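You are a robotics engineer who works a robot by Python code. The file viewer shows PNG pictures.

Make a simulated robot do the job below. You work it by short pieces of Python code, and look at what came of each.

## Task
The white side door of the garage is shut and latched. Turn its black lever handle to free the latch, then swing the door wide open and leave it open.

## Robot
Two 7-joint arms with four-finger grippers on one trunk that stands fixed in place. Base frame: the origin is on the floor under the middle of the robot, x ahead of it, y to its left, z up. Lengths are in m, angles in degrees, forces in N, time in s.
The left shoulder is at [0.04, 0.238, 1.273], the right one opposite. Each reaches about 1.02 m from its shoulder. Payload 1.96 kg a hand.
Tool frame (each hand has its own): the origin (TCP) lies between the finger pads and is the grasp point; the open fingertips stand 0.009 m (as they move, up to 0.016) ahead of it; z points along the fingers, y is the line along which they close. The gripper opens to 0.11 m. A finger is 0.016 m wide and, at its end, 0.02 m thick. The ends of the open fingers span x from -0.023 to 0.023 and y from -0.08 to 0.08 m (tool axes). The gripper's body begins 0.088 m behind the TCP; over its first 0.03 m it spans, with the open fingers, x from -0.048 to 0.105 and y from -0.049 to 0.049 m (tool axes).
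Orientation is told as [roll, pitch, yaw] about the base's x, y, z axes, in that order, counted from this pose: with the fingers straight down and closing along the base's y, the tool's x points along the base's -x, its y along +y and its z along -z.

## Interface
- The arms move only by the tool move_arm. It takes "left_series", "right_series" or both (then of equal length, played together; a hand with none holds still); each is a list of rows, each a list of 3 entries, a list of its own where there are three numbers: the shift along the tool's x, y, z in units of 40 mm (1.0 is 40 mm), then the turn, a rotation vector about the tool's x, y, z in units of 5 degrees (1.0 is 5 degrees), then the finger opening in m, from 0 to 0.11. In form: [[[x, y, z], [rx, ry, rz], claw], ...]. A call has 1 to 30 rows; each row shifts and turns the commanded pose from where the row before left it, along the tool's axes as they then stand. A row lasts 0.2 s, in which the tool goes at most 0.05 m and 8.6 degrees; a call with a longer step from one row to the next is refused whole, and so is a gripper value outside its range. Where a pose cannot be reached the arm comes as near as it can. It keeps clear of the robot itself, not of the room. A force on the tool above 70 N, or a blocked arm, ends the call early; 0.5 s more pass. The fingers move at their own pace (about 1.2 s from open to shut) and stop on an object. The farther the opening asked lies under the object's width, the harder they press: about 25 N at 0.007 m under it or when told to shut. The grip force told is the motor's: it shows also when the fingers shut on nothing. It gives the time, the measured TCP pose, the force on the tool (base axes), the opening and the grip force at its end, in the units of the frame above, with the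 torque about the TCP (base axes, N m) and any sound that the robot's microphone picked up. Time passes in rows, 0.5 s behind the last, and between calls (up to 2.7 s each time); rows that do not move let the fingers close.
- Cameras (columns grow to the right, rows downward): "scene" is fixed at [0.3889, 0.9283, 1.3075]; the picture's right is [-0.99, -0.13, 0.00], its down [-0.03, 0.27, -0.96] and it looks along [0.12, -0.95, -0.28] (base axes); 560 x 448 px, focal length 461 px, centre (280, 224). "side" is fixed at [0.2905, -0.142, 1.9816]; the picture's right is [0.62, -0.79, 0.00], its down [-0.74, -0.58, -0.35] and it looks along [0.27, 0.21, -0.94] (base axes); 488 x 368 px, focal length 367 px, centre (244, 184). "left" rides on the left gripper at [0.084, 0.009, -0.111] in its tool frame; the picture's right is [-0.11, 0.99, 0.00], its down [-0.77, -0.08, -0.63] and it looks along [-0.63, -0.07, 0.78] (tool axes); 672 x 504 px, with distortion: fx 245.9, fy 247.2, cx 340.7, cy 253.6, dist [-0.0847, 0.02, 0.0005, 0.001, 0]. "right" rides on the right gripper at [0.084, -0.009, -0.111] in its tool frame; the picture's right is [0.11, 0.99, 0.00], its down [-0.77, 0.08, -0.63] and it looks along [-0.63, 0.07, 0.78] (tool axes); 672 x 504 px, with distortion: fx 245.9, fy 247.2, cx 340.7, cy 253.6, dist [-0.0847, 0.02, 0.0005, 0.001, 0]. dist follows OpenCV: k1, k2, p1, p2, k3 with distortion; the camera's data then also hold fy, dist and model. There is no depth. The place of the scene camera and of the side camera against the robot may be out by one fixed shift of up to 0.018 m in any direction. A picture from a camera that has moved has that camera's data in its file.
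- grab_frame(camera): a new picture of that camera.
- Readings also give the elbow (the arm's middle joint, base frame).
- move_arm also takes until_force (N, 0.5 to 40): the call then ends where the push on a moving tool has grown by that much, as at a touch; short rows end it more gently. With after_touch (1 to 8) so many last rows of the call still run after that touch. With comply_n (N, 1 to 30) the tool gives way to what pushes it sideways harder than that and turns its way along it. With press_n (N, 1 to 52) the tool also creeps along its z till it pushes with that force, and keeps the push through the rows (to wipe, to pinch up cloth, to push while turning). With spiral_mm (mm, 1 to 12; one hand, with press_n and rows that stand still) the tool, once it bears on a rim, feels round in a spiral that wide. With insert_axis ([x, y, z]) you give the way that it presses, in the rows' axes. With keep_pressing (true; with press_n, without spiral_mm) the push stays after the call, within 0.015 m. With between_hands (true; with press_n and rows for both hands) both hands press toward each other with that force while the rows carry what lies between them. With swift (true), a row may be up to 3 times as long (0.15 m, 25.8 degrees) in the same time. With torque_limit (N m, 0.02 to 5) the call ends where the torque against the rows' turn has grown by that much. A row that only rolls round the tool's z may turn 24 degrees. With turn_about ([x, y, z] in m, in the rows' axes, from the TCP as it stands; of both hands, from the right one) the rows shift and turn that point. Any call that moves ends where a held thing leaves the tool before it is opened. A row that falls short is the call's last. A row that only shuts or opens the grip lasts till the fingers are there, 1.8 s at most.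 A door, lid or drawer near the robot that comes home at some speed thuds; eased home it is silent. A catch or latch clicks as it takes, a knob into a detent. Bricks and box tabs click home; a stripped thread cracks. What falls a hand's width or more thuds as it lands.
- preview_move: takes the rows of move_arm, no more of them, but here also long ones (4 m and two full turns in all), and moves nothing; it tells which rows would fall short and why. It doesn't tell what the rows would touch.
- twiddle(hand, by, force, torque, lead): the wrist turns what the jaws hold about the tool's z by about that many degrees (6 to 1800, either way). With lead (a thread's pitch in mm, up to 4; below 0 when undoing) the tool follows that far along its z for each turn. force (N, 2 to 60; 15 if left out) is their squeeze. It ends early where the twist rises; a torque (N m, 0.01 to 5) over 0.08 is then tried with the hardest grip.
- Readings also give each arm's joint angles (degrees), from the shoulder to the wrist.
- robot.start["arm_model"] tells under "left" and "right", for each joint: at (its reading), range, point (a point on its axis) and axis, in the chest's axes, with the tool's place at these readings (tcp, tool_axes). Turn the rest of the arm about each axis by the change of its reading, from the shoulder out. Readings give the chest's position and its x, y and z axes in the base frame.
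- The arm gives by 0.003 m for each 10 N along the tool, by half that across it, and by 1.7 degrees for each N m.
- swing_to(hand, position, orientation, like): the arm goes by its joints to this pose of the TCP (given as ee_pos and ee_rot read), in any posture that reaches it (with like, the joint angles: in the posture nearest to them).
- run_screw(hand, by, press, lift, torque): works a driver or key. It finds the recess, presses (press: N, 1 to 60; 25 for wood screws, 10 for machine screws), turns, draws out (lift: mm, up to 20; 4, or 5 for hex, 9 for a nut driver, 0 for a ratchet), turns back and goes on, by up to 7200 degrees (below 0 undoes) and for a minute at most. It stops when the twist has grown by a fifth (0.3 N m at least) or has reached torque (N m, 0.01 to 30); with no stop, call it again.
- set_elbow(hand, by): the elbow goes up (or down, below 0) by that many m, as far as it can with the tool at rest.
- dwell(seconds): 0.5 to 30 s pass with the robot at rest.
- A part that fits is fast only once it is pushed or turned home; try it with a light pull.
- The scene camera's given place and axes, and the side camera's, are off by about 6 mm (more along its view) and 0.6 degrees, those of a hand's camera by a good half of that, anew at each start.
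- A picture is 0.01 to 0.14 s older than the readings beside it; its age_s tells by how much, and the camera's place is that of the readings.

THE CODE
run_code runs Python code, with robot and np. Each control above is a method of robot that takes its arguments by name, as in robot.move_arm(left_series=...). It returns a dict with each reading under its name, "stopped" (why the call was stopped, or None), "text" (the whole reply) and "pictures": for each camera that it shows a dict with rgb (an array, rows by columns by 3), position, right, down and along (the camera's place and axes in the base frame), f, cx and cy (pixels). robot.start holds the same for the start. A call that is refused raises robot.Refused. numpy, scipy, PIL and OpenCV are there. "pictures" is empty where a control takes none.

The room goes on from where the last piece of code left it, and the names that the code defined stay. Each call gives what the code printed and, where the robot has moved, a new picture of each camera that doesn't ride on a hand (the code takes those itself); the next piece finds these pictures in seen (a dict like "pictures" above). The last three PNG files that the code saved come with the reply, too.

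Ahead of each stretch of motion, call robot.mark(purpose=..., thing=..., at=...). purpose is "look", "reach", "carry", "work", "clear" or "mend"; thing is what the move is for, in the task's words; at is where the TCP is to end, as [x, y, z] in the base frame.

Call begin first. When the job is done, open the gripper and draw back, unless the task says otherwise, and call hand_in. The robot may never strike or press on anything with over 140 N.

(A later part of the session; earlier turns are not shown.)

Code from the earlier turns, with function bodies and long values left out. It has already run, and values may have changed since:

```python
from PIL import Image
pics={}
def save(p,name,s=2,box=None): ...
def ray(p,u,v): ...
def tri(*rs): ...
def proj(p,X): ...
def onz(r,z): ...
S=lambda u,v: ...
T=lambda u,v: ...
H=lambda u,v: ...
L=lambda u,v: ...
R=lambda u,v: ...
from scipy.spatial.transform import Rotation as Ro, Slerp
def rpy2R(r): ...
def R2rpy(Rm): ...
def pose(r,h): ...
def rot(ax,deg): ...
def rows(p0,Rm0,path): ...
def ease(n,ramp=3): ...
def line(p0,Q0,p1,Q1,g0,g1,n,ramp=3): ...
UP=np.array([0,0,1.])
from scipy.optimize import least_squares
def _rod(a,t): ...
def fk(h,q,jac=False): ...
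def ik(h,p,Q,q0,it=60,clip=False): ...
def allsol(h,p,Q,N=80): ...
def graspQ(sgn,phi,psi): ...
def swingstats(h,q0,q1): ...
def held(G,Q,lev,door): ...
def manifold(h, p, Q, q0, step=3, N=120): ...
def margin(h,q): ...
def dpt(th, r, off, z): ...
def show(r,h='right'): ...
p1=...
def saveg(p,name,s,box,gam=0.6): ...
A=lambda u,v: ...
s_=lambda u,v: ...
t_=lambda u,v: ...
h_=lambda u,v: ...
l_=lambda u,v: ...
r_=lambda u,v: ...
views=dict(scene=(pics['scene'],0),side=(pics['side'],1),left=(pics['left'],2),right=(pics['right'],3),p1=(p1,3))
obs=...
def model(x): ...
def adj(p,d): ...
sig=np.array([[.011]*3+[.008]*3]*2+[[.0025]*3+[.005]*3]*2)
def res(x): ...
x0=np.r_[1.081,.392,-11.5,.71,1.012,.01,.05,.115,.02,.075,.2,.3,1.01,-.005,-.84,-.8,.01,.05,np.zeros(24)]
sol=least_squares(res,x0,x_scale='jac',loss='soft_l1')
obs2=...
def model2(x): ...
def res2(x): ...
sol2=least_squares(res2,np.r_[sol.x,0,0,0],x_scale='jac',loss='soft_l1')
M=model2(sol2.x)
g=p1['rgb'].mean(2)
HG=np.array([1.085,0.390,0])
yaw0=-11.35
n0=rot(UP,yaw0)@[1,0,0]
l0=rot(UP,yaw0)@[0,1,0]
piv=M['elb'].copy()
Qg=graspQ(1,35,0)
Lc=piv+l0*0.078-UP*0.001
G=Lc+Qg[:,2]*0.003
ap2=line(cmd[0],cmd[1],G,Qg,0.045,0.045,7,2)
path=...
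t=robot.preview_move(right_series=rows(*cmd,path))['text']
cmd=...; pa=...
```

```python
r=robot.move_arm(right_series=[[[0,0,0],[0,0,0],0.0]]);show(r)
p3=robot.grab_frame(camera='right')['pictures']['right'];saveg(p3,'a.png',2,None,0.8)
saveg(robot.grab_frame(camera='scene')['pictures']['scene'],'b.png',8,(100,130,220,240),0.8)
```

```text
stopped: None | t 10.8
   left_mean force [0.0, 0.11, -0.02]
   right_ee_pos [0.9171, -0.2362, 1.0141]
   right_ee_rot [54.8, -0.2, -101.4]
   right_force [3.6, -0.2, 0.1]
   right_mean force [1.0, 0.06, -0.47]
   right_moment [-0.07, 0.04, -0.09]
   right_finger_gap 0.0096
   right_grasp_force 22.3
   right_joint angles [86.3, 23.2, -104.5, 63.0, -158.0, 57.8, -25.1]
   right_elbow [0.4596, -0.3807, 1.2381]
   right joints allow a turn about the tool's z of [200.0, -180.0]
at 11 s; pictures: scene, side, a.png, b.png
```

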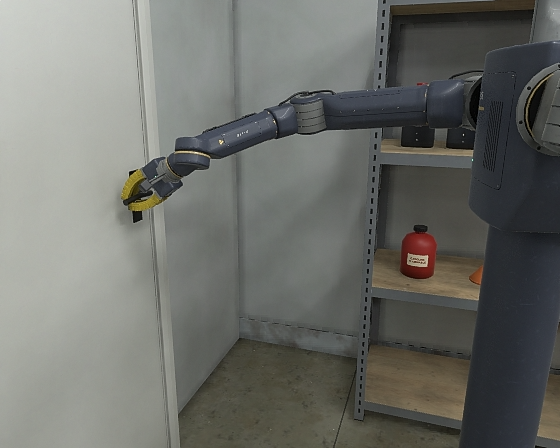

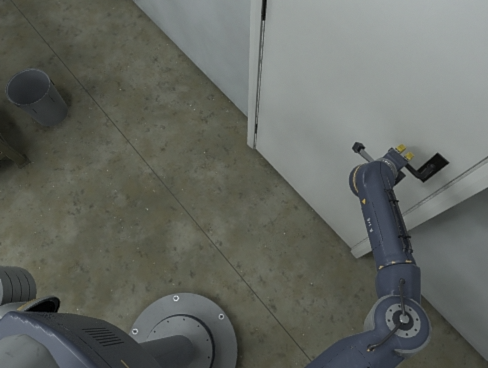

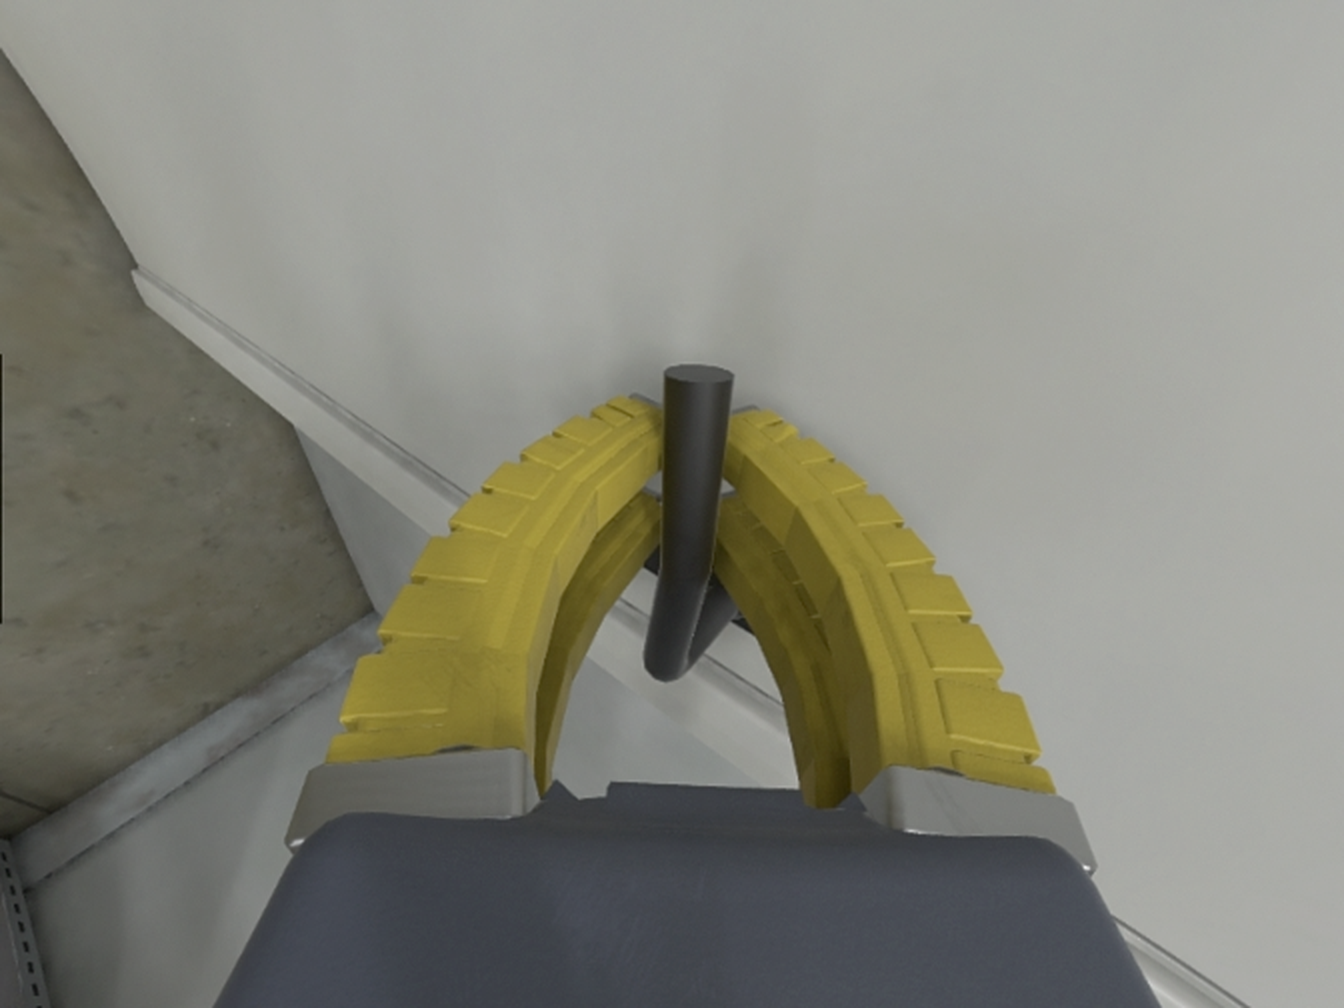

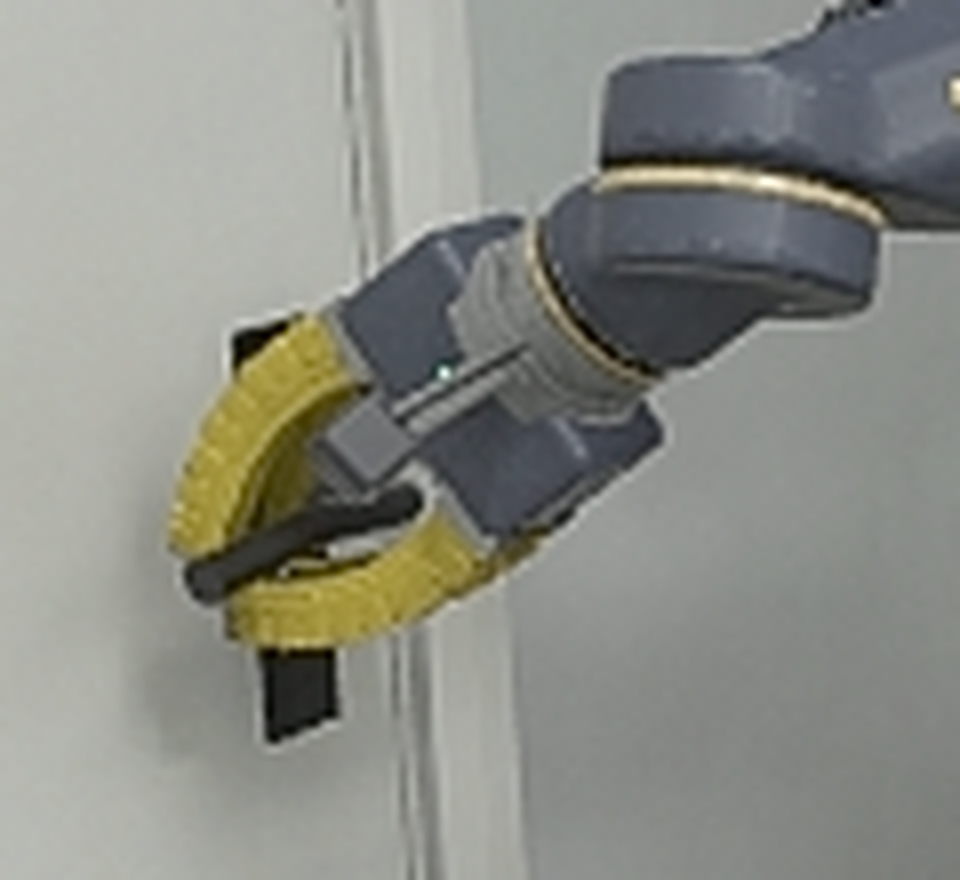

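```python
robot.mark(purpose='work',thing='black lever handle',at=held(G,Qg,40,0)[0].tolist())
path=[(*held(G,Qg,l,0),0.0) for l in np.linspace(0,30,10)[1:]]
r=robot.move_arm(right_series=rows(*cmd,path),until_force=30);show(r);print(r['text'][:200])
if not r['stopped']: cmd=path[-1][:2]
print(path[-1][0],R2rpy(path[-1][1]))
p4=robot.grab_frame(camera='right')['pictures']['right'];saveg(p4,'a.png',2,None,0.8)
saveg(robot.grab_frame(camera='scene')['pictures']['scene'],'b.png',8,(100,140,220,250),0.8)
```

```text
stopped: None | t 13.0
   right_ee_pos [0.9189, -0.248, 0.981]
   right_ee_rot [55.4, -29.8, -101.7]
   right_force [13.5, -2.7, 4.1]
   right_moment [0.06, -0.05, -0.24]
   right_finger_gap 0.0037
   right_grasp_force 21.0
   right_joint angles [88.0, 12.1, -122.9, 52.5, -159.0, 68.0, -38.2]
   right_elbow [0.478, -0.3057, 1.2397]
   right joints allow a turn about the tool's z of [210.0, -140.0]
clock: 13.0
left_ee_pos: [0.1361, 0.6616, 1.093]
left_ee_rot: [-0.2, 0.1, 79.5]
left_force: [0.1, 0.0, -0.2]
left_moment: [0.03, -0.02, -0.02]
left_finger_gap: 0.11
left_grasp_force: 0.1
left_joint an
[ 0.9139 -0.2469  0.9778] [  55.    -30.   -101.35]
at 13 s; pictures: scene, side, a.png, b.png
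```

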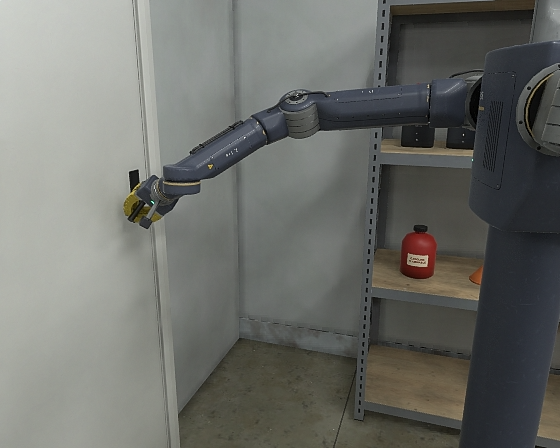

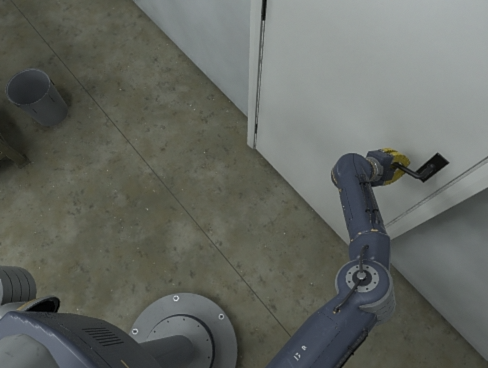

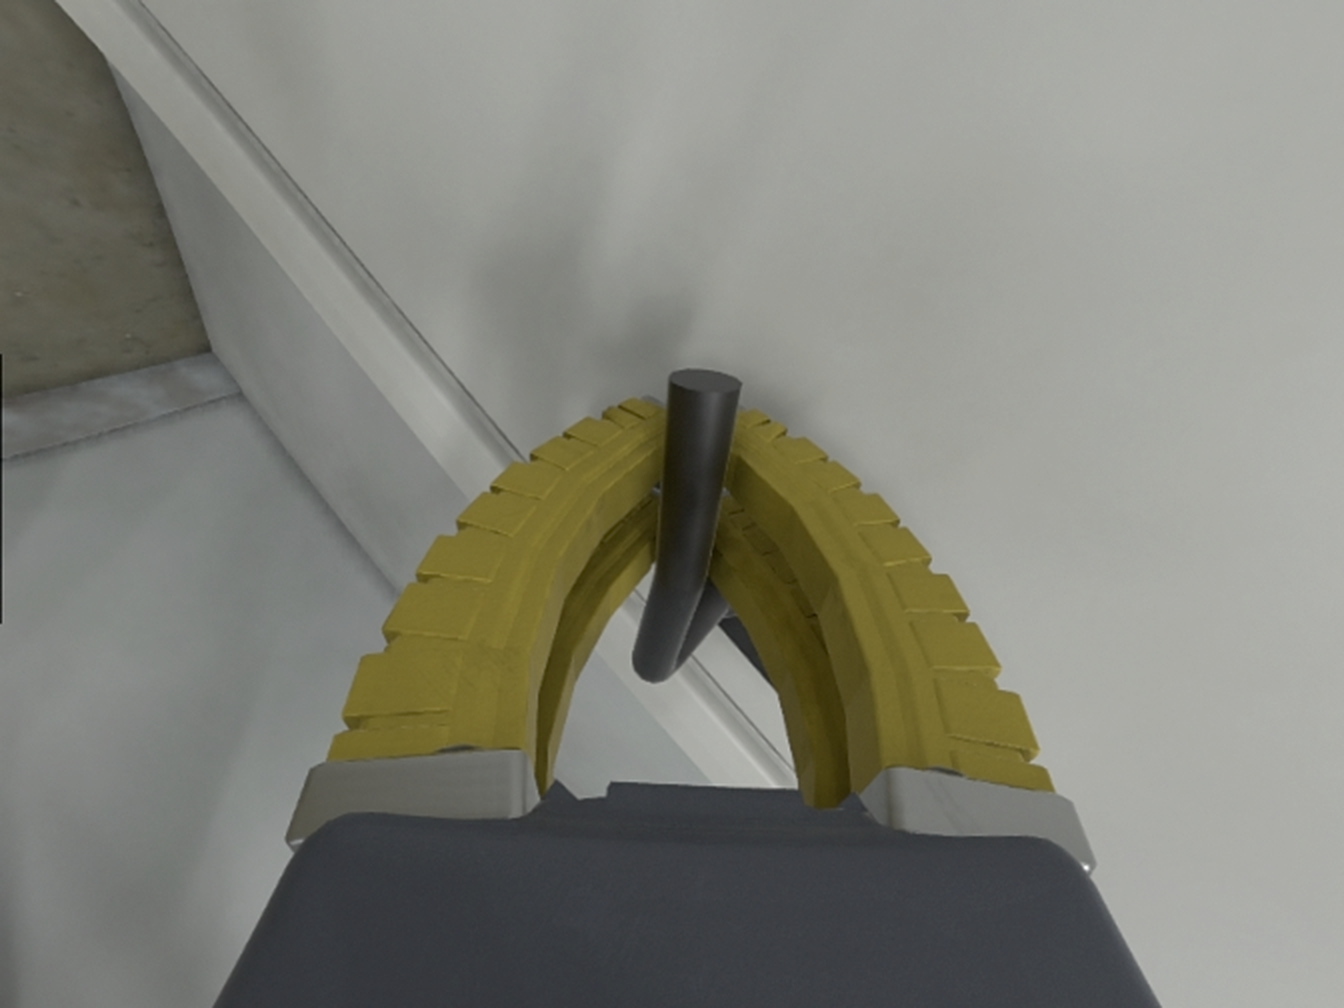

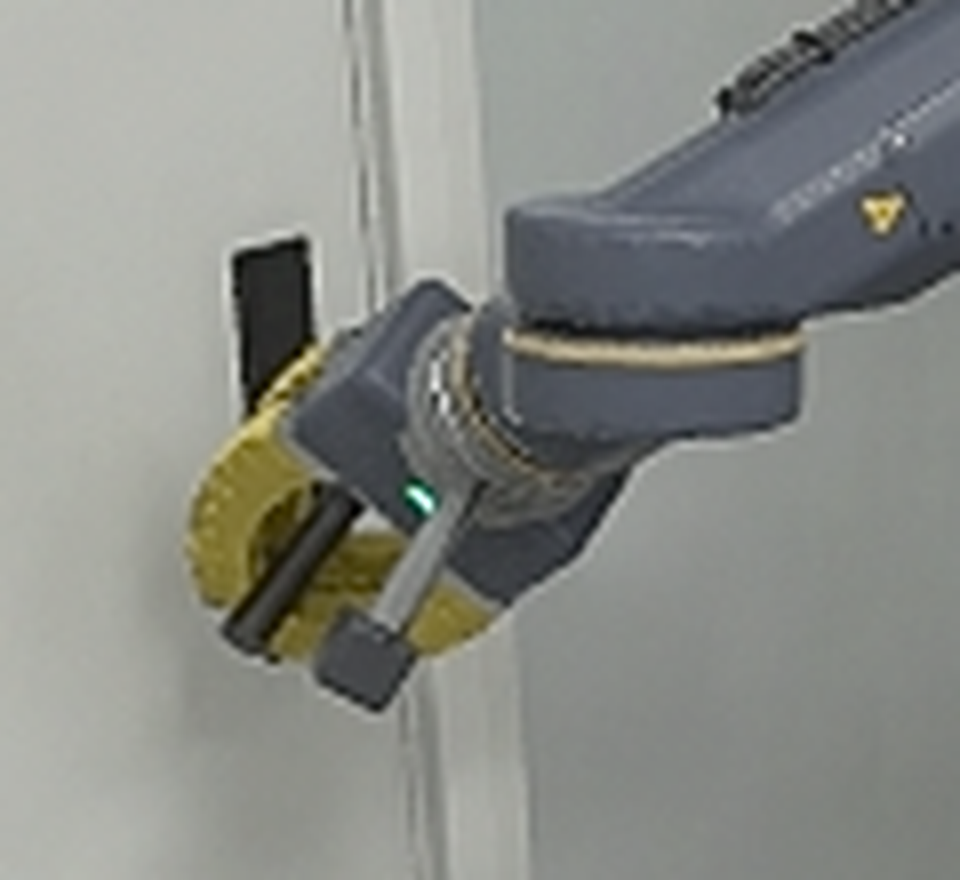

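```python
G2=G+n0*0.002
levs=np.linspace(30,46,9)[1:]
path=[(*held(G+(G2-G)*min(1,(i+1)/3),Qg,l,0),0.0) for i,l in enumerate(levs)]
r=robot.move_arm(right_series=rows(*cmd,path),until_force=10);show(r)
if not r['stopped']: cmd=path[-1][:2]
print(path[-1][0],R2rpy(path[-1][1]))
p5=robot.grab_frame(camera='right')['pictures']['right'];saveg(p5,'a.png',2,None,0.8)
saveg(robot.grab_frame(camera='scene')['pictures']['scene'],'b.png',8,(100,140,220,250),0.8)
```

```text
stopped: stopped in row 3 (right hand): the held thing left the tool; the commanded pose is now the measured one | t 14.5
   right_ee_pos [0.9148, -0.2498, 0.9735]
   right_ee_rot [54.9, -35.2, -101.2]
   right_force [0.3, 0.7, 0.8]
   right_moment [0.01, 0.05, -0.05]
   right_finger_gap 0.0002
   right_grasp_force 19.8
   right_joint angles [87.6, 10.4, -125.7, 51.1, -159.4, 70.0, -41.3]
   right_elbow [0.4793, -0.29, 1.2364]
   right joints allow a turn about the tool's z of [210.0, -140.0]
   stopped in row 3 (right hand) the held thing left the tool; the commanded pose is now the measured one
[ 0.9131 -0.261   0.9612] [  55.    -46.   -101.35]
at 15 s; pictures: scene, side, a.png, b.png
```

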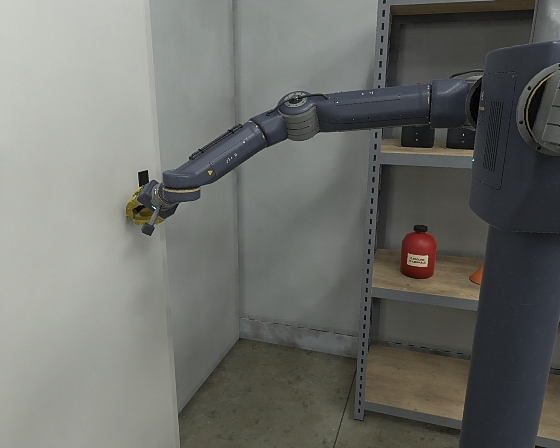

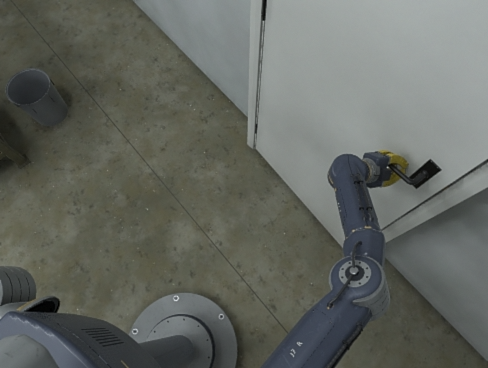

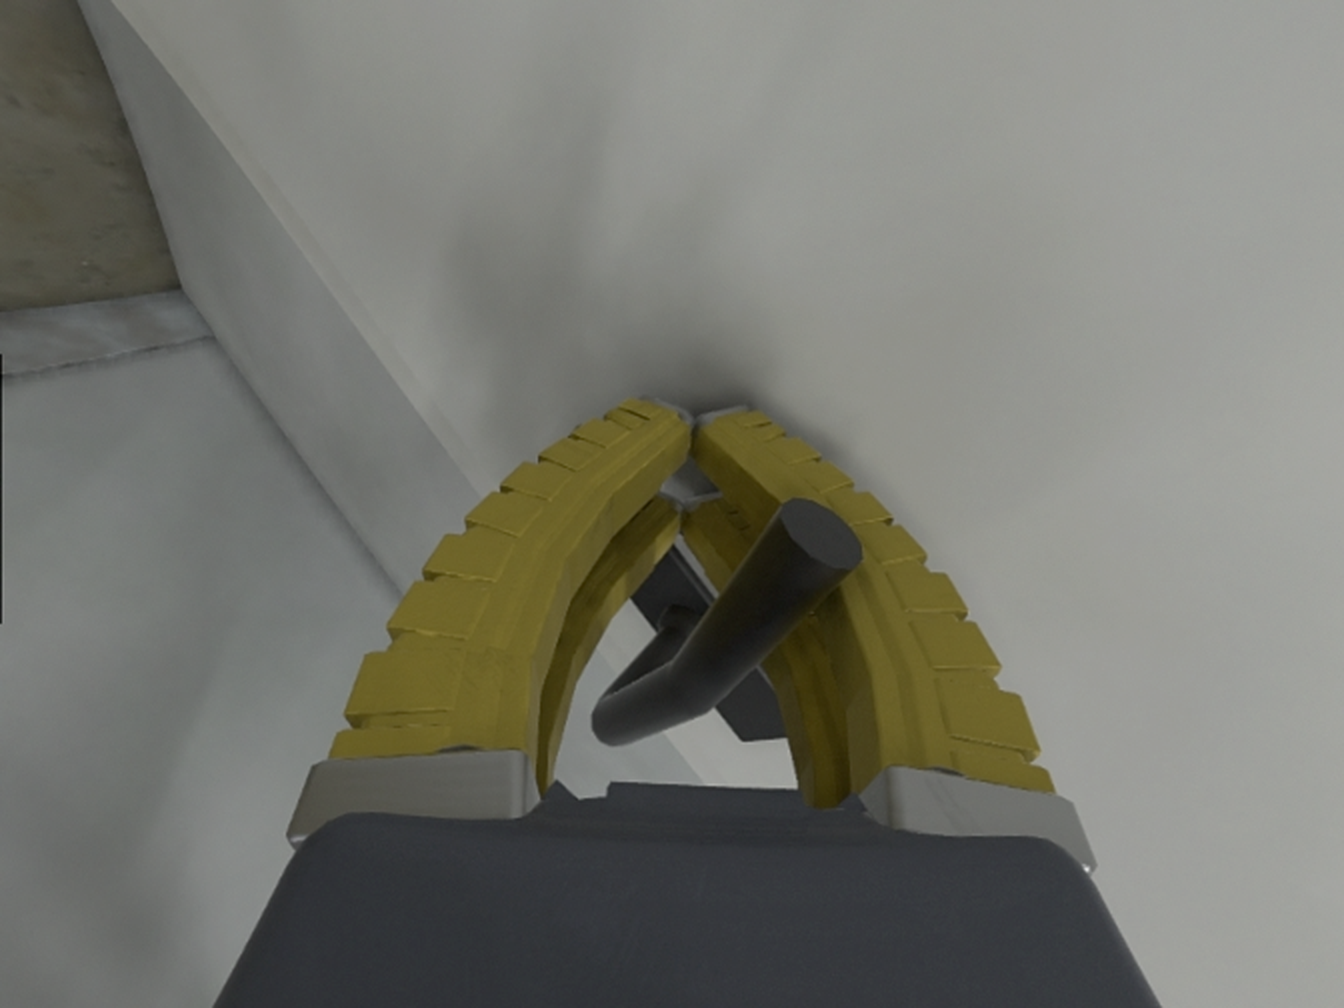

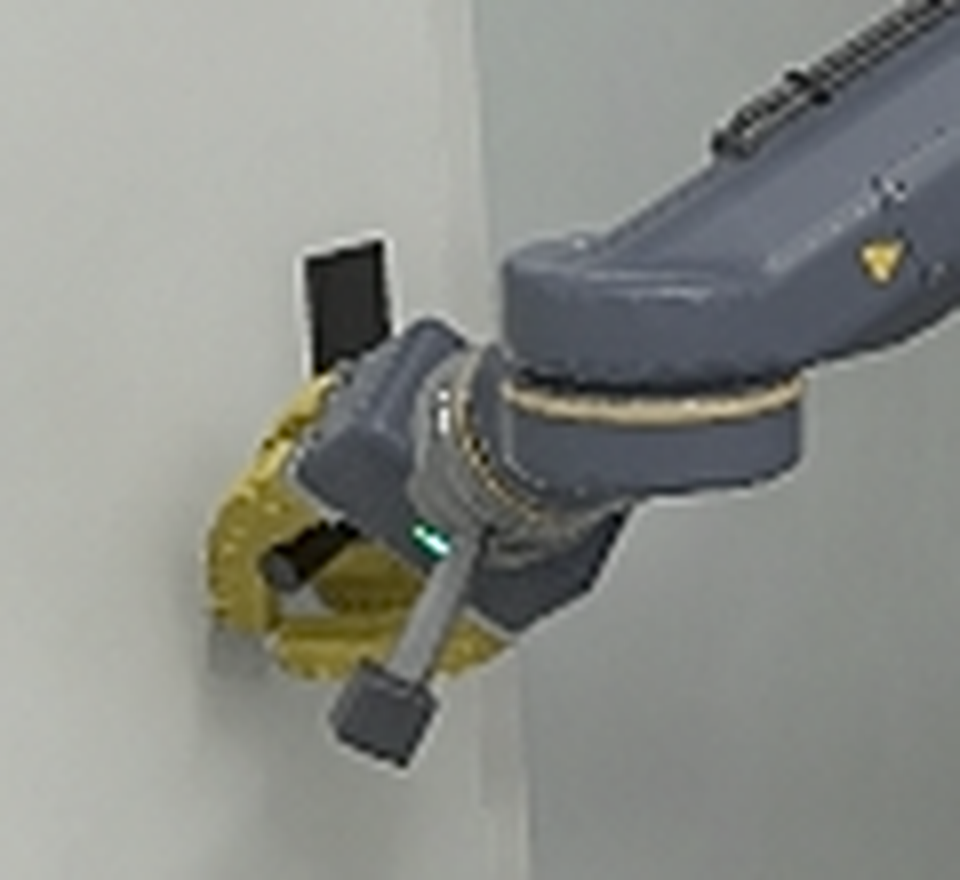

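```python
cmd=pose(r,'right')
off=cmd[0]-held(G,Qg,35.2,0)[0];print(off)
sm=lambda x:(lambda t:t*t*(3-2*t))(min(1,max(0,x)))
path=[]
for s in ease(26,7):
    th=23*s;k=sm((th-2)/9)
    p,Q=held(G,graspQ(1,35+5*sm((th-5)/15),0),35.2*(1-k),th)
    path.append((p+off*(1-k),Q,0.0))
t=robot.preview_move(right_series=rows(*cmd,path))['text'];print(t,path[-1][0])
if t.startswith('every'):
    robot.mark(purpose='work',thing='white side door',at=path[-1][0].tolist())
    r=robot.move_arm(right_series=rows(*cmd,path));show(r)
    cmd=path[-1][:2] if not r['stopped'] else pose(r,'right')
    p6=robot.grab_frame(camera='right')['pictures']['right'];saveg(p6,'a.png',2,None,0.8)
```

```text
[0.0017 0.0011 0.0015]
every row is in reach [ 0.6853 -0.1197  1.0165]
stopped: None | t 20.4
   right_ee_pos [0.686, -0.1201, 1.0114]
   right_ee_rot [50.6, -0.8, -124.4]
   right_force [-3.1, -3.3, -16.2]
   right_moment [-0.38, -0.02, 0.04]
   right_finger_gap 0.0017
   right_grasp_force 24.1
   right_joint angles [102.1, 11.4, -125.5, 100.3, -158.8, 104.8, 8.8]
   right_elbow [0.4732, -0.2992, 1.3501]
   right joints allow a turn about the tool's z of [170.0, -200.0]
   heard thud
at 20 s; pictures: scene, side, a.png
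```

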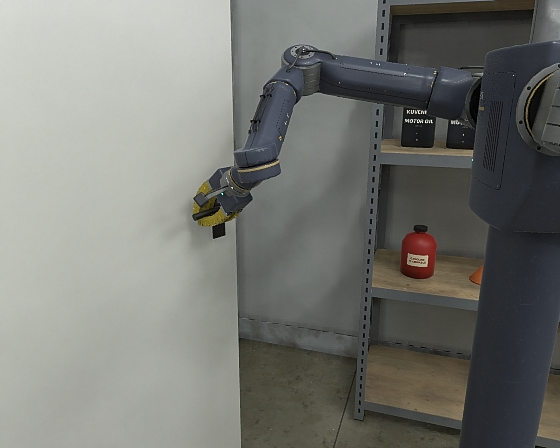

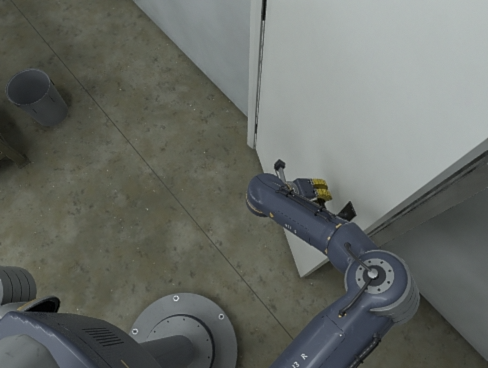

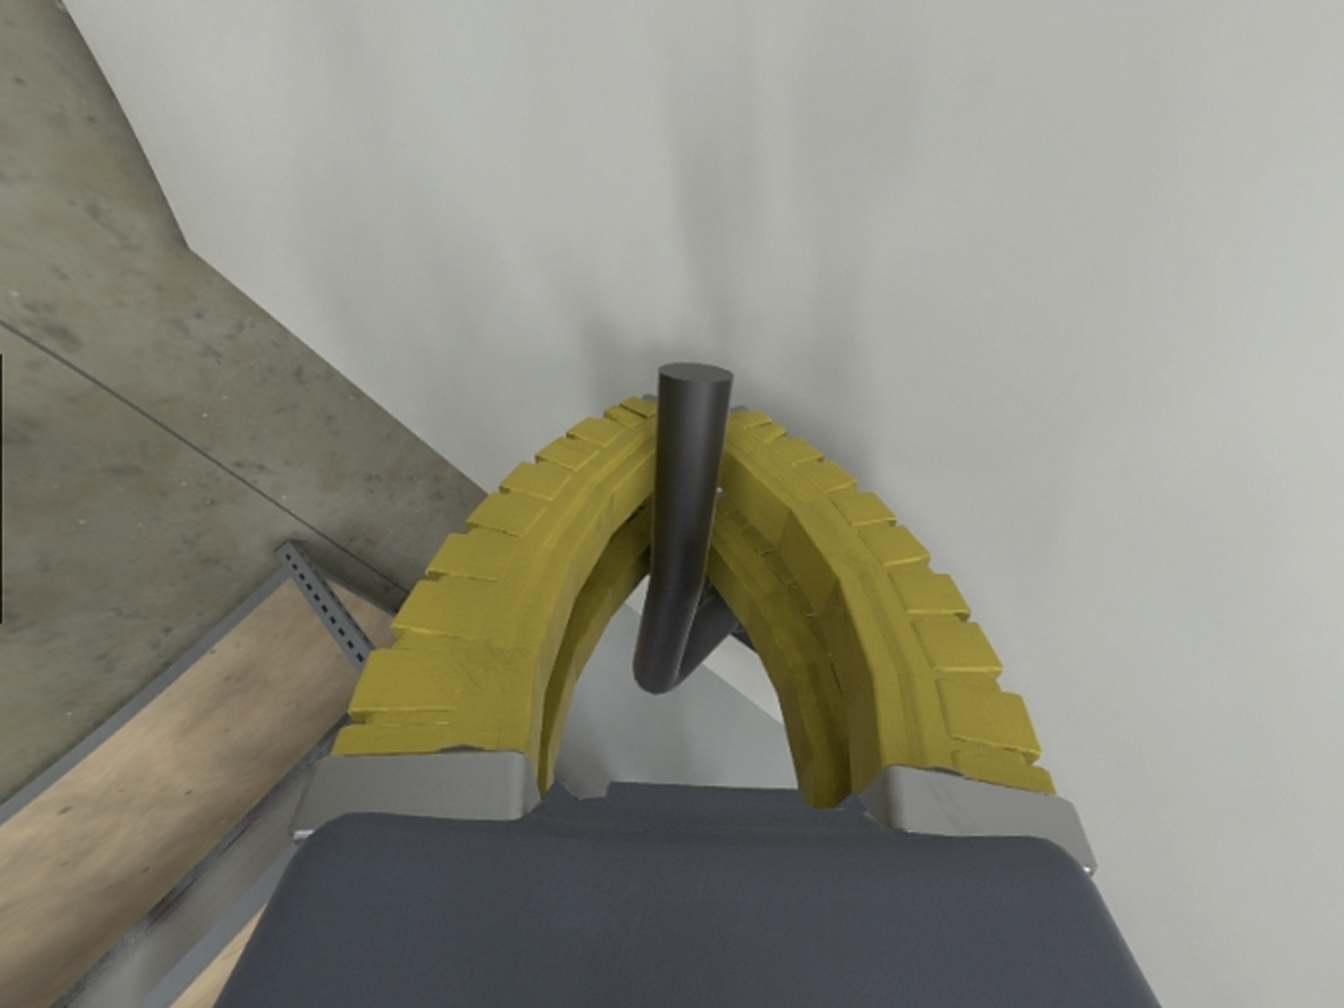

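```python
s6=seen
saveg(seen['side'],'a.png',4,(230,110,488,300),0.8)
Image.fromarray(np.hstack([pics['scene']['rgb'][:,330:],seen['scene']['rgb'][:,330:]])).resize((920,896),Image.LANCZOS).save('b.png')
c=onz(ray(adj(p6,sol2.x[36:42]),189/2,248/2),0.008);print(c,np.linalg.norm((c-HG)[:2]),np.degrees(np.arctan2(-(c-HG)@n0,-(c-HG)@l0)))
sd=adj(seen['side'],sol2.x[24:30])
for uv in [(300.5,277.5),(307,276)]:
    c=onz(ray(sd,*uv),0.008);print(c,np.linalg.norm((c-HG)[:2]),np.degrees(np.arctan2(-(c-HG)@n0,-(c-HG)@l0)))
saveg(robot.grab_frame(camera='left')['pictures']['left'],'c.png',1.5,None,0.8)
```

```text
[ 0.6427 -0.2563  0.008 ] 0.7831958713953447 23.037407995833746
[ 0.6379 -0.2553  0.008 ] 0.7850010127679377 23.364790598100807
[ 0.6653 -0.2778  0.008 ] 0.7887253993750314 20.796470581411217
at 20 s; pictures: a.png, b.png, c.png
```

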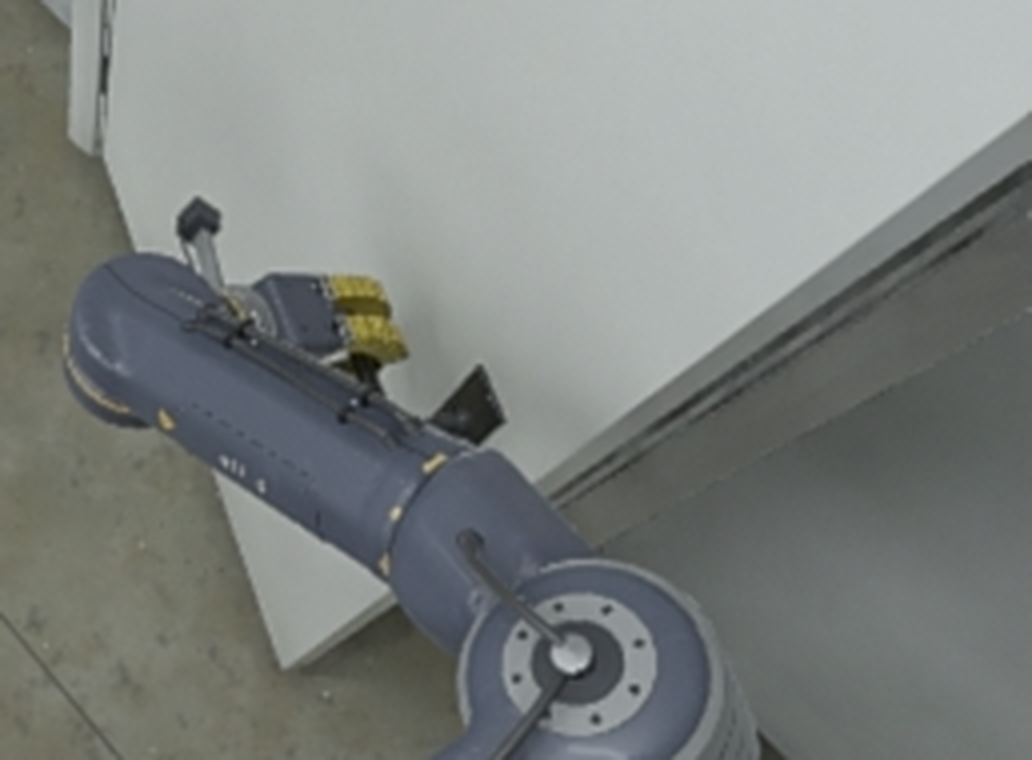

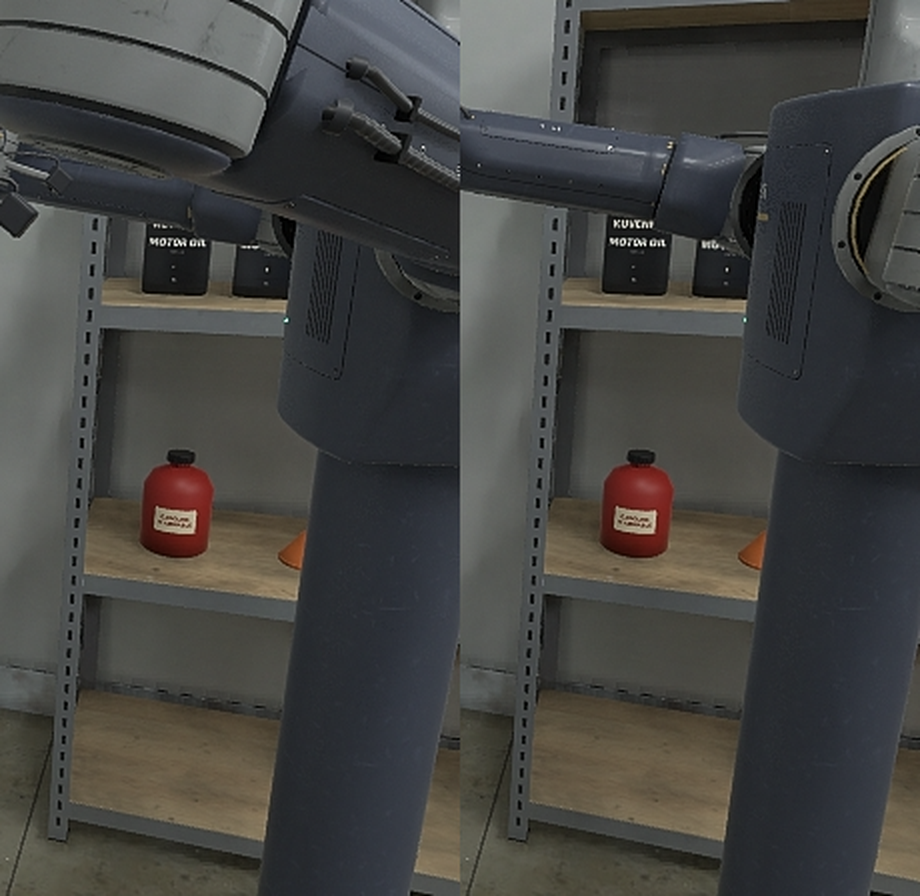

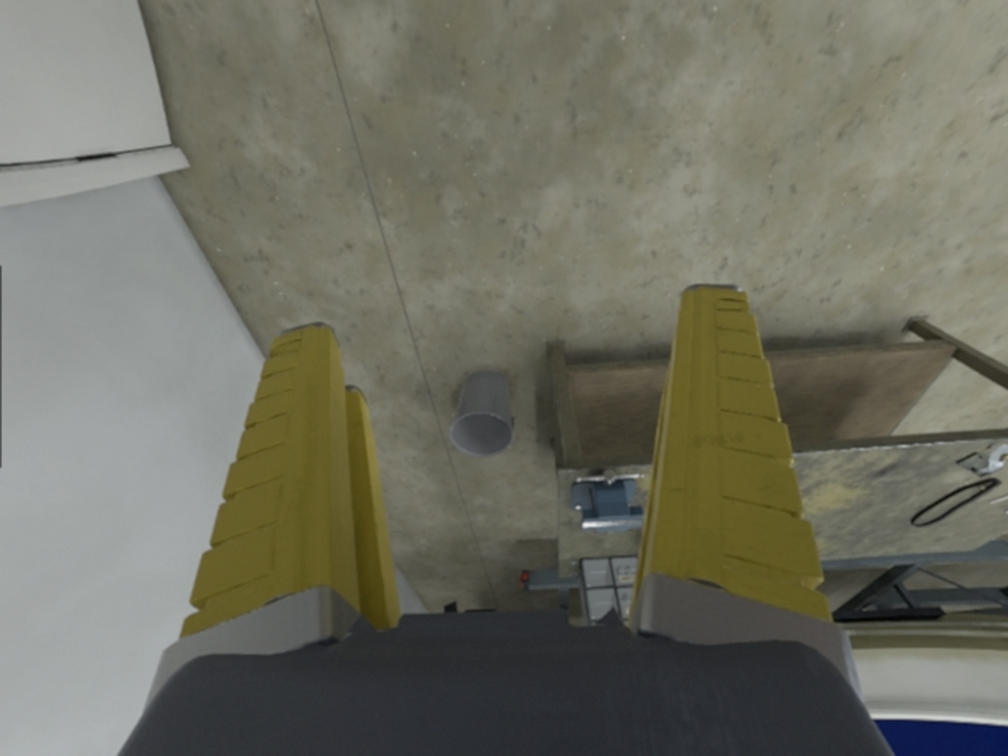

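```python
from scipy.interpolate import CubicSpline
TH=23.1
def dcoord(P,th):
    Rd=rot(UP,-th);d=np.atleast_2d(P)-HG
    return np.column_stack([d@(-Rd@l0),d@(Rd@n0),d[:,2]])
def boxd(C,lo,hi): 
    return np.linalg.norm(np.maximum(0,np.maximum(np.array(lo)-C,C-np.array(hi))),axis=1)
def doord(P,th):
    C=dcoord(P,th)
    return np.min([boxd(C,[0,.005,0],[.787,.048,2.1]),boxd(C,[.6,-.056,1.008],[.735,-.038,1.028]),boxd(C,[.6,.05,1.008],[.735,.11,1.028]),boxd(C,[.78,.015,1.0],[.80,.04,1.04]),boxd(dcoord(P,0),[.79,-.01,0],[.845,.12,2.1]),boxd(dcoord(P,0),[-1,.1,0],[2,.3,2.1])],axis=0)
fing=np.array([[sx*.015,sy*y,z] for sx in(1,-1) for sy in(1,-1) for y,z in[(.011,.004),(.025,-.018),(.037,-.04),(.043,-.065),(.042,-.085)]])
body=np.array([[x,y,z] for x in(-.035,.02) for y in(-.04,.04) for z in(-.1,-.13)])
def clear(q,th):
    p,Q,pts=fk('right',q)
    f=(doord(p+fing@Q.T,th)-.012).min();b=(doord(p+body@Q.T,th)-.018).min();c=(doord(p+Q@[.088,-.009,-.115],th)-.025).min()
    w=(doord(pts[5],th)-.08).min();fa=(doord(np.linspace(pts[3],pts[5],12),th)-.06).min();e=(doord(pts[3],th)-.085).min()
    return np.round([f,b,c,w,fa,e],3)
def zdir(yaw,tilt): return rot(UP,yaw)@np.array([np.cos(np.radians(tilt)),0,-np.sin(np.radians(tilt))])
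def aim(Q,z,roll=0):
    ax=np.cross(Q[:,2],z);return rot(z,roll)@rot(ax,np.degrees(np.arctan2(np.linalg.norm(ax),Q[:,2]@z)))@Q
qn=np.array(r['right_joint angles'])
pc,Qc=cmd
print(dcoord(pc,TH))
for roll in (0,-30,30,60):
    Qp=aim(Qc,zdir(88,35),roll)
    print('roll',roll,'x',Qp[:,0],'y',Qp[:,1],np.degrees(Ro.from_matrix(Qc.T@Qp).magnitude()))
    q=np.array([90,30,-80,80,-90,90,-100.])
    for th in (23,40,60,75,85,90):
        Qq=aim(Qp,zdir(88+7*(th-23)/67+.01,35-10*(th-23)/67))
        q,e,pts=ik('right',dpt(th,0.725,0.072,1.15),Qq,q,clip=True);print('  ',th,np.round(q),round(e,4),pts[3],clear(q,th))
```

```text
[[ 0.6464 -0.0413  1.0165]]
roll 0 x [0.1214 0.5667 0.8149] y [ 0.9922 -0.0929 -0.0832] 88.11375065504016
   23 [ 83.  41. -73.  60. -77.  95. -95.] 0.0 [ 0.3932 -0.505   1.2402] [-0.006  0.015  0.022  0.077  0.096  0.265]
   40 [ 75.  51. -68. 107. -78.  66. -55.] 0.0 [ 0.3357 -0.562   1.2046] [-0.003  0.039  0.039  0.103  0.123  0.369]
   60 [  78.   32.  -78.  129. -111.   47.    0.] 0.0 [ 0.4243 -0.4477  1.1995] [-0.002  0.067  0.054  0.134  0.154  0.4  ]
   75 [  77.    6.  -81.  120. -135.   51.   22.] 0.0 [ 0.474  -0.2538  1.1819] [0.001 0.083 0.061 0.147 0.167 0.379]
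   85 [  77.  -10.  -82.  103. -135.   48.   21.] 0.0 [ 0.4607 -0.1324  1.1793] [0.    0.081 0.062 0.146 0.166 0.418]
   90 [  77.  -17.  -82.   92. -131.   45.   16.] 0.0001 [ 0.4437 -0.0768  1.1842] [-0.     0.076  0.062  0.142  0.162  0.418]
roll -30 x [-0.391   0.5373  0.7473] y [0.92   0.2029 0.3354] 92.07896890771659
   23 [  83.   41.  -73.   60.  -78.   95. -125.] 0.0002 [ 0.3932 -0.5049  1.2391] [-0.006  0.024 -0.011  0.077  0.096  0.264]
   40 [ 74.  51. -68. 107. -78.  67. -85.] 0.0 [ 0.3358 -0.5615  1.2026] [-0.005  0.047  0.016  0.103  0.123  0.368]
   60 [  78.   32.  -77.  129. -111.   48.  -30.] 0.0 [ 0.424  -0.4471  1.196 ] [-0.     0.075  0.046  0.134  0.154  0.4  ]
   75 [  77.    6.  -80.  120. -135.   52.   -9.] 0.0 [ 0.4734 -0.2533  1.1787] [0.    0.08  0.065 0.147 0.167 0.38 ]
   85 [  76.  -10.  -82.  103. -136.   49.  -10.] 0.0 [ 0.4599 -0.1319  1.1765] [-0.     0.075  0.075  0.146  0.166  0.417]
   90 [  77.  -17.  -82.   92. -131.   45.  -14.] 0.0001 [ 0.4429 -0.0764  1.1814] [-0.     0.071  0.078  0.142  0.162  0.417]
roll 30 x [0.6012 0.4443 0.6642] y [ 0.7986 -0.3638 -0.4795] 92.0789689077166
   23 [ 84.  41. -74.  60. -76.  94. -65.] 0.0 [ 0.393  -0.5054  1.2426] [-0.006  0.02   0.063  0.077  0.096  0.265]
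   40 [ 76.  51. -70. 107. -77.  65. -26.] 0.0 [ 0.3356 -0.563   1.209 ] [0.    0.042 0.071 0.103 0.123 0.37 ]
   60 [  79.   33.  -79.  129. -110.   45.   31.] 0.0 [ 0.4249 -0.4492  1.2074] [0.    0.065 0.073 0.134 0.154 0.399]
   75 [  78.    6.  -82.  120. -135.   50.   53.] 0.0 [ 0.4754 -0.2549  1.1888] [-0.     0.076  0.067  0.147  0.167  0.377]
   85 [  78.   -9.  -83.  103. -135.   47.   52.] 0.0 [ 0.4623 -0.1333  1.1858] [0.    0.081 0.06  0.146 0.166 0.421]
   90 [  78.  -17.  -83.   92. -131.   43.   48.] 0.0001 [ 0.4453 -0.0776  1.1905] [0.001 0.082 0.055 0.142 0.162 0.421]
roll 60 x [0.92   0.2029 0.3354] y [ 0.391  -0.5373 -0.7473] 103.02131457001403
   23 [ 84.  41. -76.  60. -75.  94. -35.] 0.0 [ 0.3928 -0.5061  1.2457] [-0.006  0.012  0.101  0.077  0.096  0.266]
   40 [ 77.  51. -71. 107. -75.  64.   4.] 0.0 [ 0.3354 -0.5642  1.2145] [-0.004  0.036  0.105  0.103  0.123  0.371]
   60 [  81.   33.  -81.  129. -109.   43.   62.] 0.0 [ 0.4257 -0.4507  1.2177] [0.001 0.065 0.098 0.134 0.154 0.398]
   75 [  80.    7.  -83.  120. -135.   48.   85.] 0.0 [ 0.477  -0.2561  1.1976] [0.001 0.075 0.083 0.147 0.167 0.375]
   85 [  79.   -9.  -84.  103. -135.   46.   84.] 0.0 [ 0.4641 -0.1342  1.1938] [-0.     0.075  0.069  0.146  0.166  0.424]
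   90 [  79.  -17.  -84.   92. -130.   42.   79.] 0.0001 [ 0.4472 -0.0785  1.1984] [-0.001  0.074  0.061  0.142  0.162  0.424]
at 20 s; pictures: none, as the robot has not moved
```

```python
Qp=aim(Qc,zdir(90,35),18)
W=[pc,pc-Qc[:,2]*0.022,pc-Qc[:,2]*0.045+rot(UP,-TH)@(-l0*0.004)]+[dpt(TH,*w) for w in [(0.72,-0.108,1.09),(0.82,-0.078,1.125),(0.86,0.02,1.145),(0.825,0.11,1.15),(0.76,0.128,1.15),(0.72,0.10,1.15)]]
W=np.array(W);u=np.r_[0,np.cumsum(np.linalg.norm(np.diff(W,axis=0),axis=1))];cs=CubicSpline(u,W,bc_type='natural')
sl=Slerp([0,1],Ro.from_matrix([Qc,Qp]))
around=[]
for s in ease(24,4):
    d=s*u[-1];k=sm((d-0.04)/(u[-1]-0.05))
    around.append((cs(d),sl(k).as_matrix(),0.042 if d<0.09 else 0.0))
q=qn.copy()
for p,Q,g in around:
    q,e,pts=ik('right',p,Q,q,clip=True);print(np.round(dcoord(p,TH)[0],3),g,np.round(q),round(e,4),np.round(pts[3],2),clear(q,TH))
rw=rows(*cmd,around)
print(u[-1],max(np.linalg.norm(x[0])*.04 for x in rw),max(np.linalg.norm(x[1])*5 for x in rw))
def pushpose(th): 
    k=(th-TH)/(90-TH)
    return dpt(th,0.72,0.078-0.006*sm(k*3),1.15),aim(Qp,zdir(90.01+5*k,35-10*k))
print(robot.preview_move(right_series=rows(*cmd,around+[(*pushpose(t),0) for t in (35,48,60,72,82,90)]))['text'])
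```

```text
[ 0.646 -0.046  1.02 ] 0.042 [ 103.   12. -125.  101. -158.  105.    9.] 0.0001 [ 0.47 -0.3   1.35] [-0.012  0.077  0.086  0.135  0.098  0.092]
[ 0.646 -0.054  1.027] 0.042 [ 104.   11. -124.  103. -158.  106.    9.] 0.0 [ 0.47 -0.3   1.36] [-0.01   0.088  0.096  0.146  0.102  0.092]
[ 0.648 -0.067  1.038] 0.042 [ 105.   11. -124.  105. -157.  108.   10.] 0.0 [ 0.47 -0.3   1.37] [0.003 0.104 0.112 0.163 0.106 0.093]
[ 0.655 -0.083  1.052] 0.042 [ 107.   11. -123.  108. -157.  110.   10.] 0.0 [ 0.47 -0.3   1.38] [0.022 0.12  0.13  0.182 0.112 0.096]
[ 0.673 -0.097  1.067] 0.042 [ 109.   13. -122.  113. -156.  111.   11.] 0.0 [ 0.46 -0.31  1.4 ] [0.041 0.132 0.149 0.192 0.12  0.106]
[ 0.699 -0.105  1.081] 0.0 [ 110.   18. -121.  119. -155.  110.   12.] 0.0 [ 0.45 -0.35  1.41] [0.056 0.135 0.166 0.194 0.131 0.127]
[ 0.727 -0.108  1.093] 0.0 [ 111.   24. -118.  124. -154.  108.   12.] 0.0 [ 0.43 -0.39  1.41] [0.066 0.132 0.177 0.187 0.145 0.16 ]
[ 0.755 -0.107  1.103] 0.0 [ 112.   31. -116.  128. -151.  104.   10.] 0.0 [ 0.41 -0.44  1.41] [0.077 0.123 0.17  0.172 0.158 0.208]
[ 0.782 -0.1    1.112] 0.0 [ 112.   39. -113.  130. -147.   99.    7.] 0.0 [ 0.38 -0.49  1.4 ] [0.081 0.11  0.158 0.152 0.163 0.265]
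[ 0.806 -0.089  1.12 ] 0.0 [ 111.   47. -109.  130. -141.   92.    1.] 0.0001 [ 0.35 -0.54  1.38] [0.07  0.091 0.138 0.132 0.152 0.325]
[ 0.827 -0.071  1.127] 0.0 [ 110.   55. -106.  128. -132.   84.   -6.] 0.0001 [ 0.31 -0.58  1.36] [0.057 0.076 0.11  0.114 0.134 0.378]
[ 0.842 -0.049  1.134] 0.0 [ 109.   60. -104.  123. -121.   78.  -16.] 0.0001 [ 0.28 -0.61  1.35] [0.047 0.069 0.077 0.102 0.122 0.417]
[ 0.853 -0.022  1.139] 0.0 [ 107.   63. -102.  115. -108.   74.  -27.] 0.0001 [ 0.26 -0.62  1.33] [0.042 0.075 0.048 0.099 0.119 0.438]
[0.859 0.006 1.143] 0.0 [ 105.   64. -100.  106.  -96.   72.  -40.] 0.0001 [ 0.26 -0.62  1.33] [0.044 0.085 0.034 0.109 0.129 0.442]
[0.86  0.036 1.147] 0.0 [103.  63. -99.  96. -85.  74. -53.] 0.0001 [ 0.27 -0.62  1.32] [0.045 0.095 0.04  0.12  0.14  0.432]
[0.854 0.065 1.148] 0.0 [100.  60. -97.  85. -77.  79. -65.] 0.0001 [ 0.29 -0.6   1.31] [0.043 0.099 0.047 0.132 0.152 0.408]
[0.842 0.091 1.15 ] 0.0 [ 98.  55. -97.  73. -71.  85. -75.] 0.0001 [ 0.32 -0.58  1.31] [0.041 0.097 0.064 0.144 0.164 0.373]
[0.822 0.112 1.15 ] 0.0 [ 96.  50. -96.  61. -67.  92. -84.] 0.0001 [ 0.35 -0.55  1.3 ] [0.046 0.095 0.083 0.15  0.17  0.33 ]
[0.796 0.126 1.15 ] 0.0 [ 94.  43. -96.  50. -65.  99. -91.] 0.0001 [ 0.38 -0.52  1.3 ] [0.053 0.091 0.097 0.116 0.136 0.281]
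[0.767 0.129 1.15 ] 0.0 [ 93.  38. -96.  41. -64. 104. -95.] 0.0001 [ 0.41 -0.48  1.29] [0.055 0.083 0.104 0.087 0.107 0.239]
[0.747 0.122 1.15 ] 0.0 [ 93.  36. -96.  40. -63. 104. -95.] 0.0 [ 0.42 -0.47  1.29] [0.047 0.071 0.1   0.073 0.093 0.224]
[0.733 0.112 1.15 ] 0.0 [ 92.  36. -95.  43. -63. 101. -92.] 0.0 [ 0.42 -0.47  1.28] [0.037 0.059 0.091 0.069 0.089 0.223]
[0.724 0.104 1.15 ] 0.0 [ 92.  36. -94.  45. -62.  99. -90.] 0.0 [ 0.42 -0.47  1.28] [0.029 0.051 0.083 0.069 0.089 0.225]
[0.72 0.1  1.15] 0.0 [ 92.  36. -94.  46. -62.  98. -89.] 0.0001 [ 0.42 -0.47  1.28] [0.025 0.046 0.079 0.069 0.089 0.226]
0.5648704816108516 0.03090617586090877 7.446079140244162
every row is in reach
at 20 s; pictures: scene, side
```

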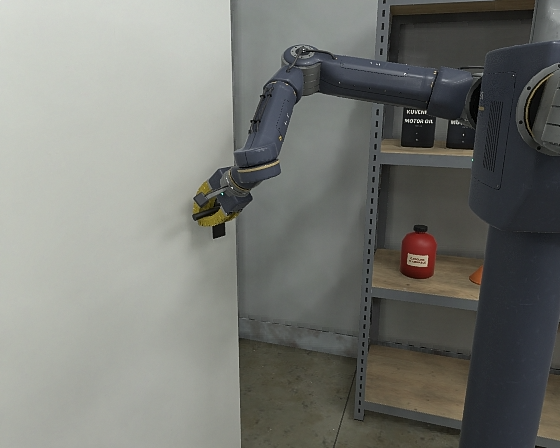

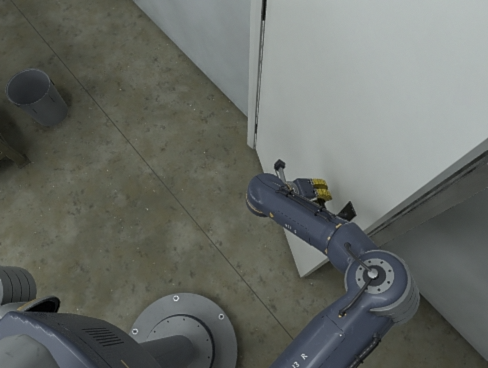

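```python
robot.mark(purpose='clear',thing='black lever handle',at=W[2].tolist())
r=robot.move_arm(right_series=[[[0,0,0],[0,0,0],0.034]]);show(r)
p7=robot.grab_frame(camera='right')['pictures']['right'];saveg(p7,'a.png',2,None,0.8)
for th in (22,23,24): print(th,2*proj(adj(p7,sol2.x[36:42]),dpt(th,0.783,0,0.008)),2*proj(adj(p7,sol2.x[36:42]),HG+rot(UP,-th)@(M['tip']-HG)))
```

```text
stopped: None | t 22.1
   left_mean force [0.22, -0.04, -0.12]
   right_ee_pos [0.6862, -0.1197, 1.0113]
   right_ee_rot [51.2, -1.2, -124.3]
   right_force [0.0, 0.7, 0.5]
   right_mean force [-0.51, -0.26, -2.48]
   right_moment [0.01, 0.04, 0.03]
   right_finger_gap 0.0357
   right_grasp_force 3.7
   right_joint angles [102.2, 11.0, -126.0, 100.2, -159.2, 105.1, 8.9]
   right_elbow [0.4749, -0.2976, 1.3463]
   right joints allow a turn about the tool's z of [160.0, -200.0]
22 [191.4292 243.8645] [738.8987 364.6721]
23 [180.2532 244.9239] [714.5355 373.1352]
24 [168.678  245.8033] [686.8978 382.0596]
at 22 s; pictures: scene, side, a.png
```

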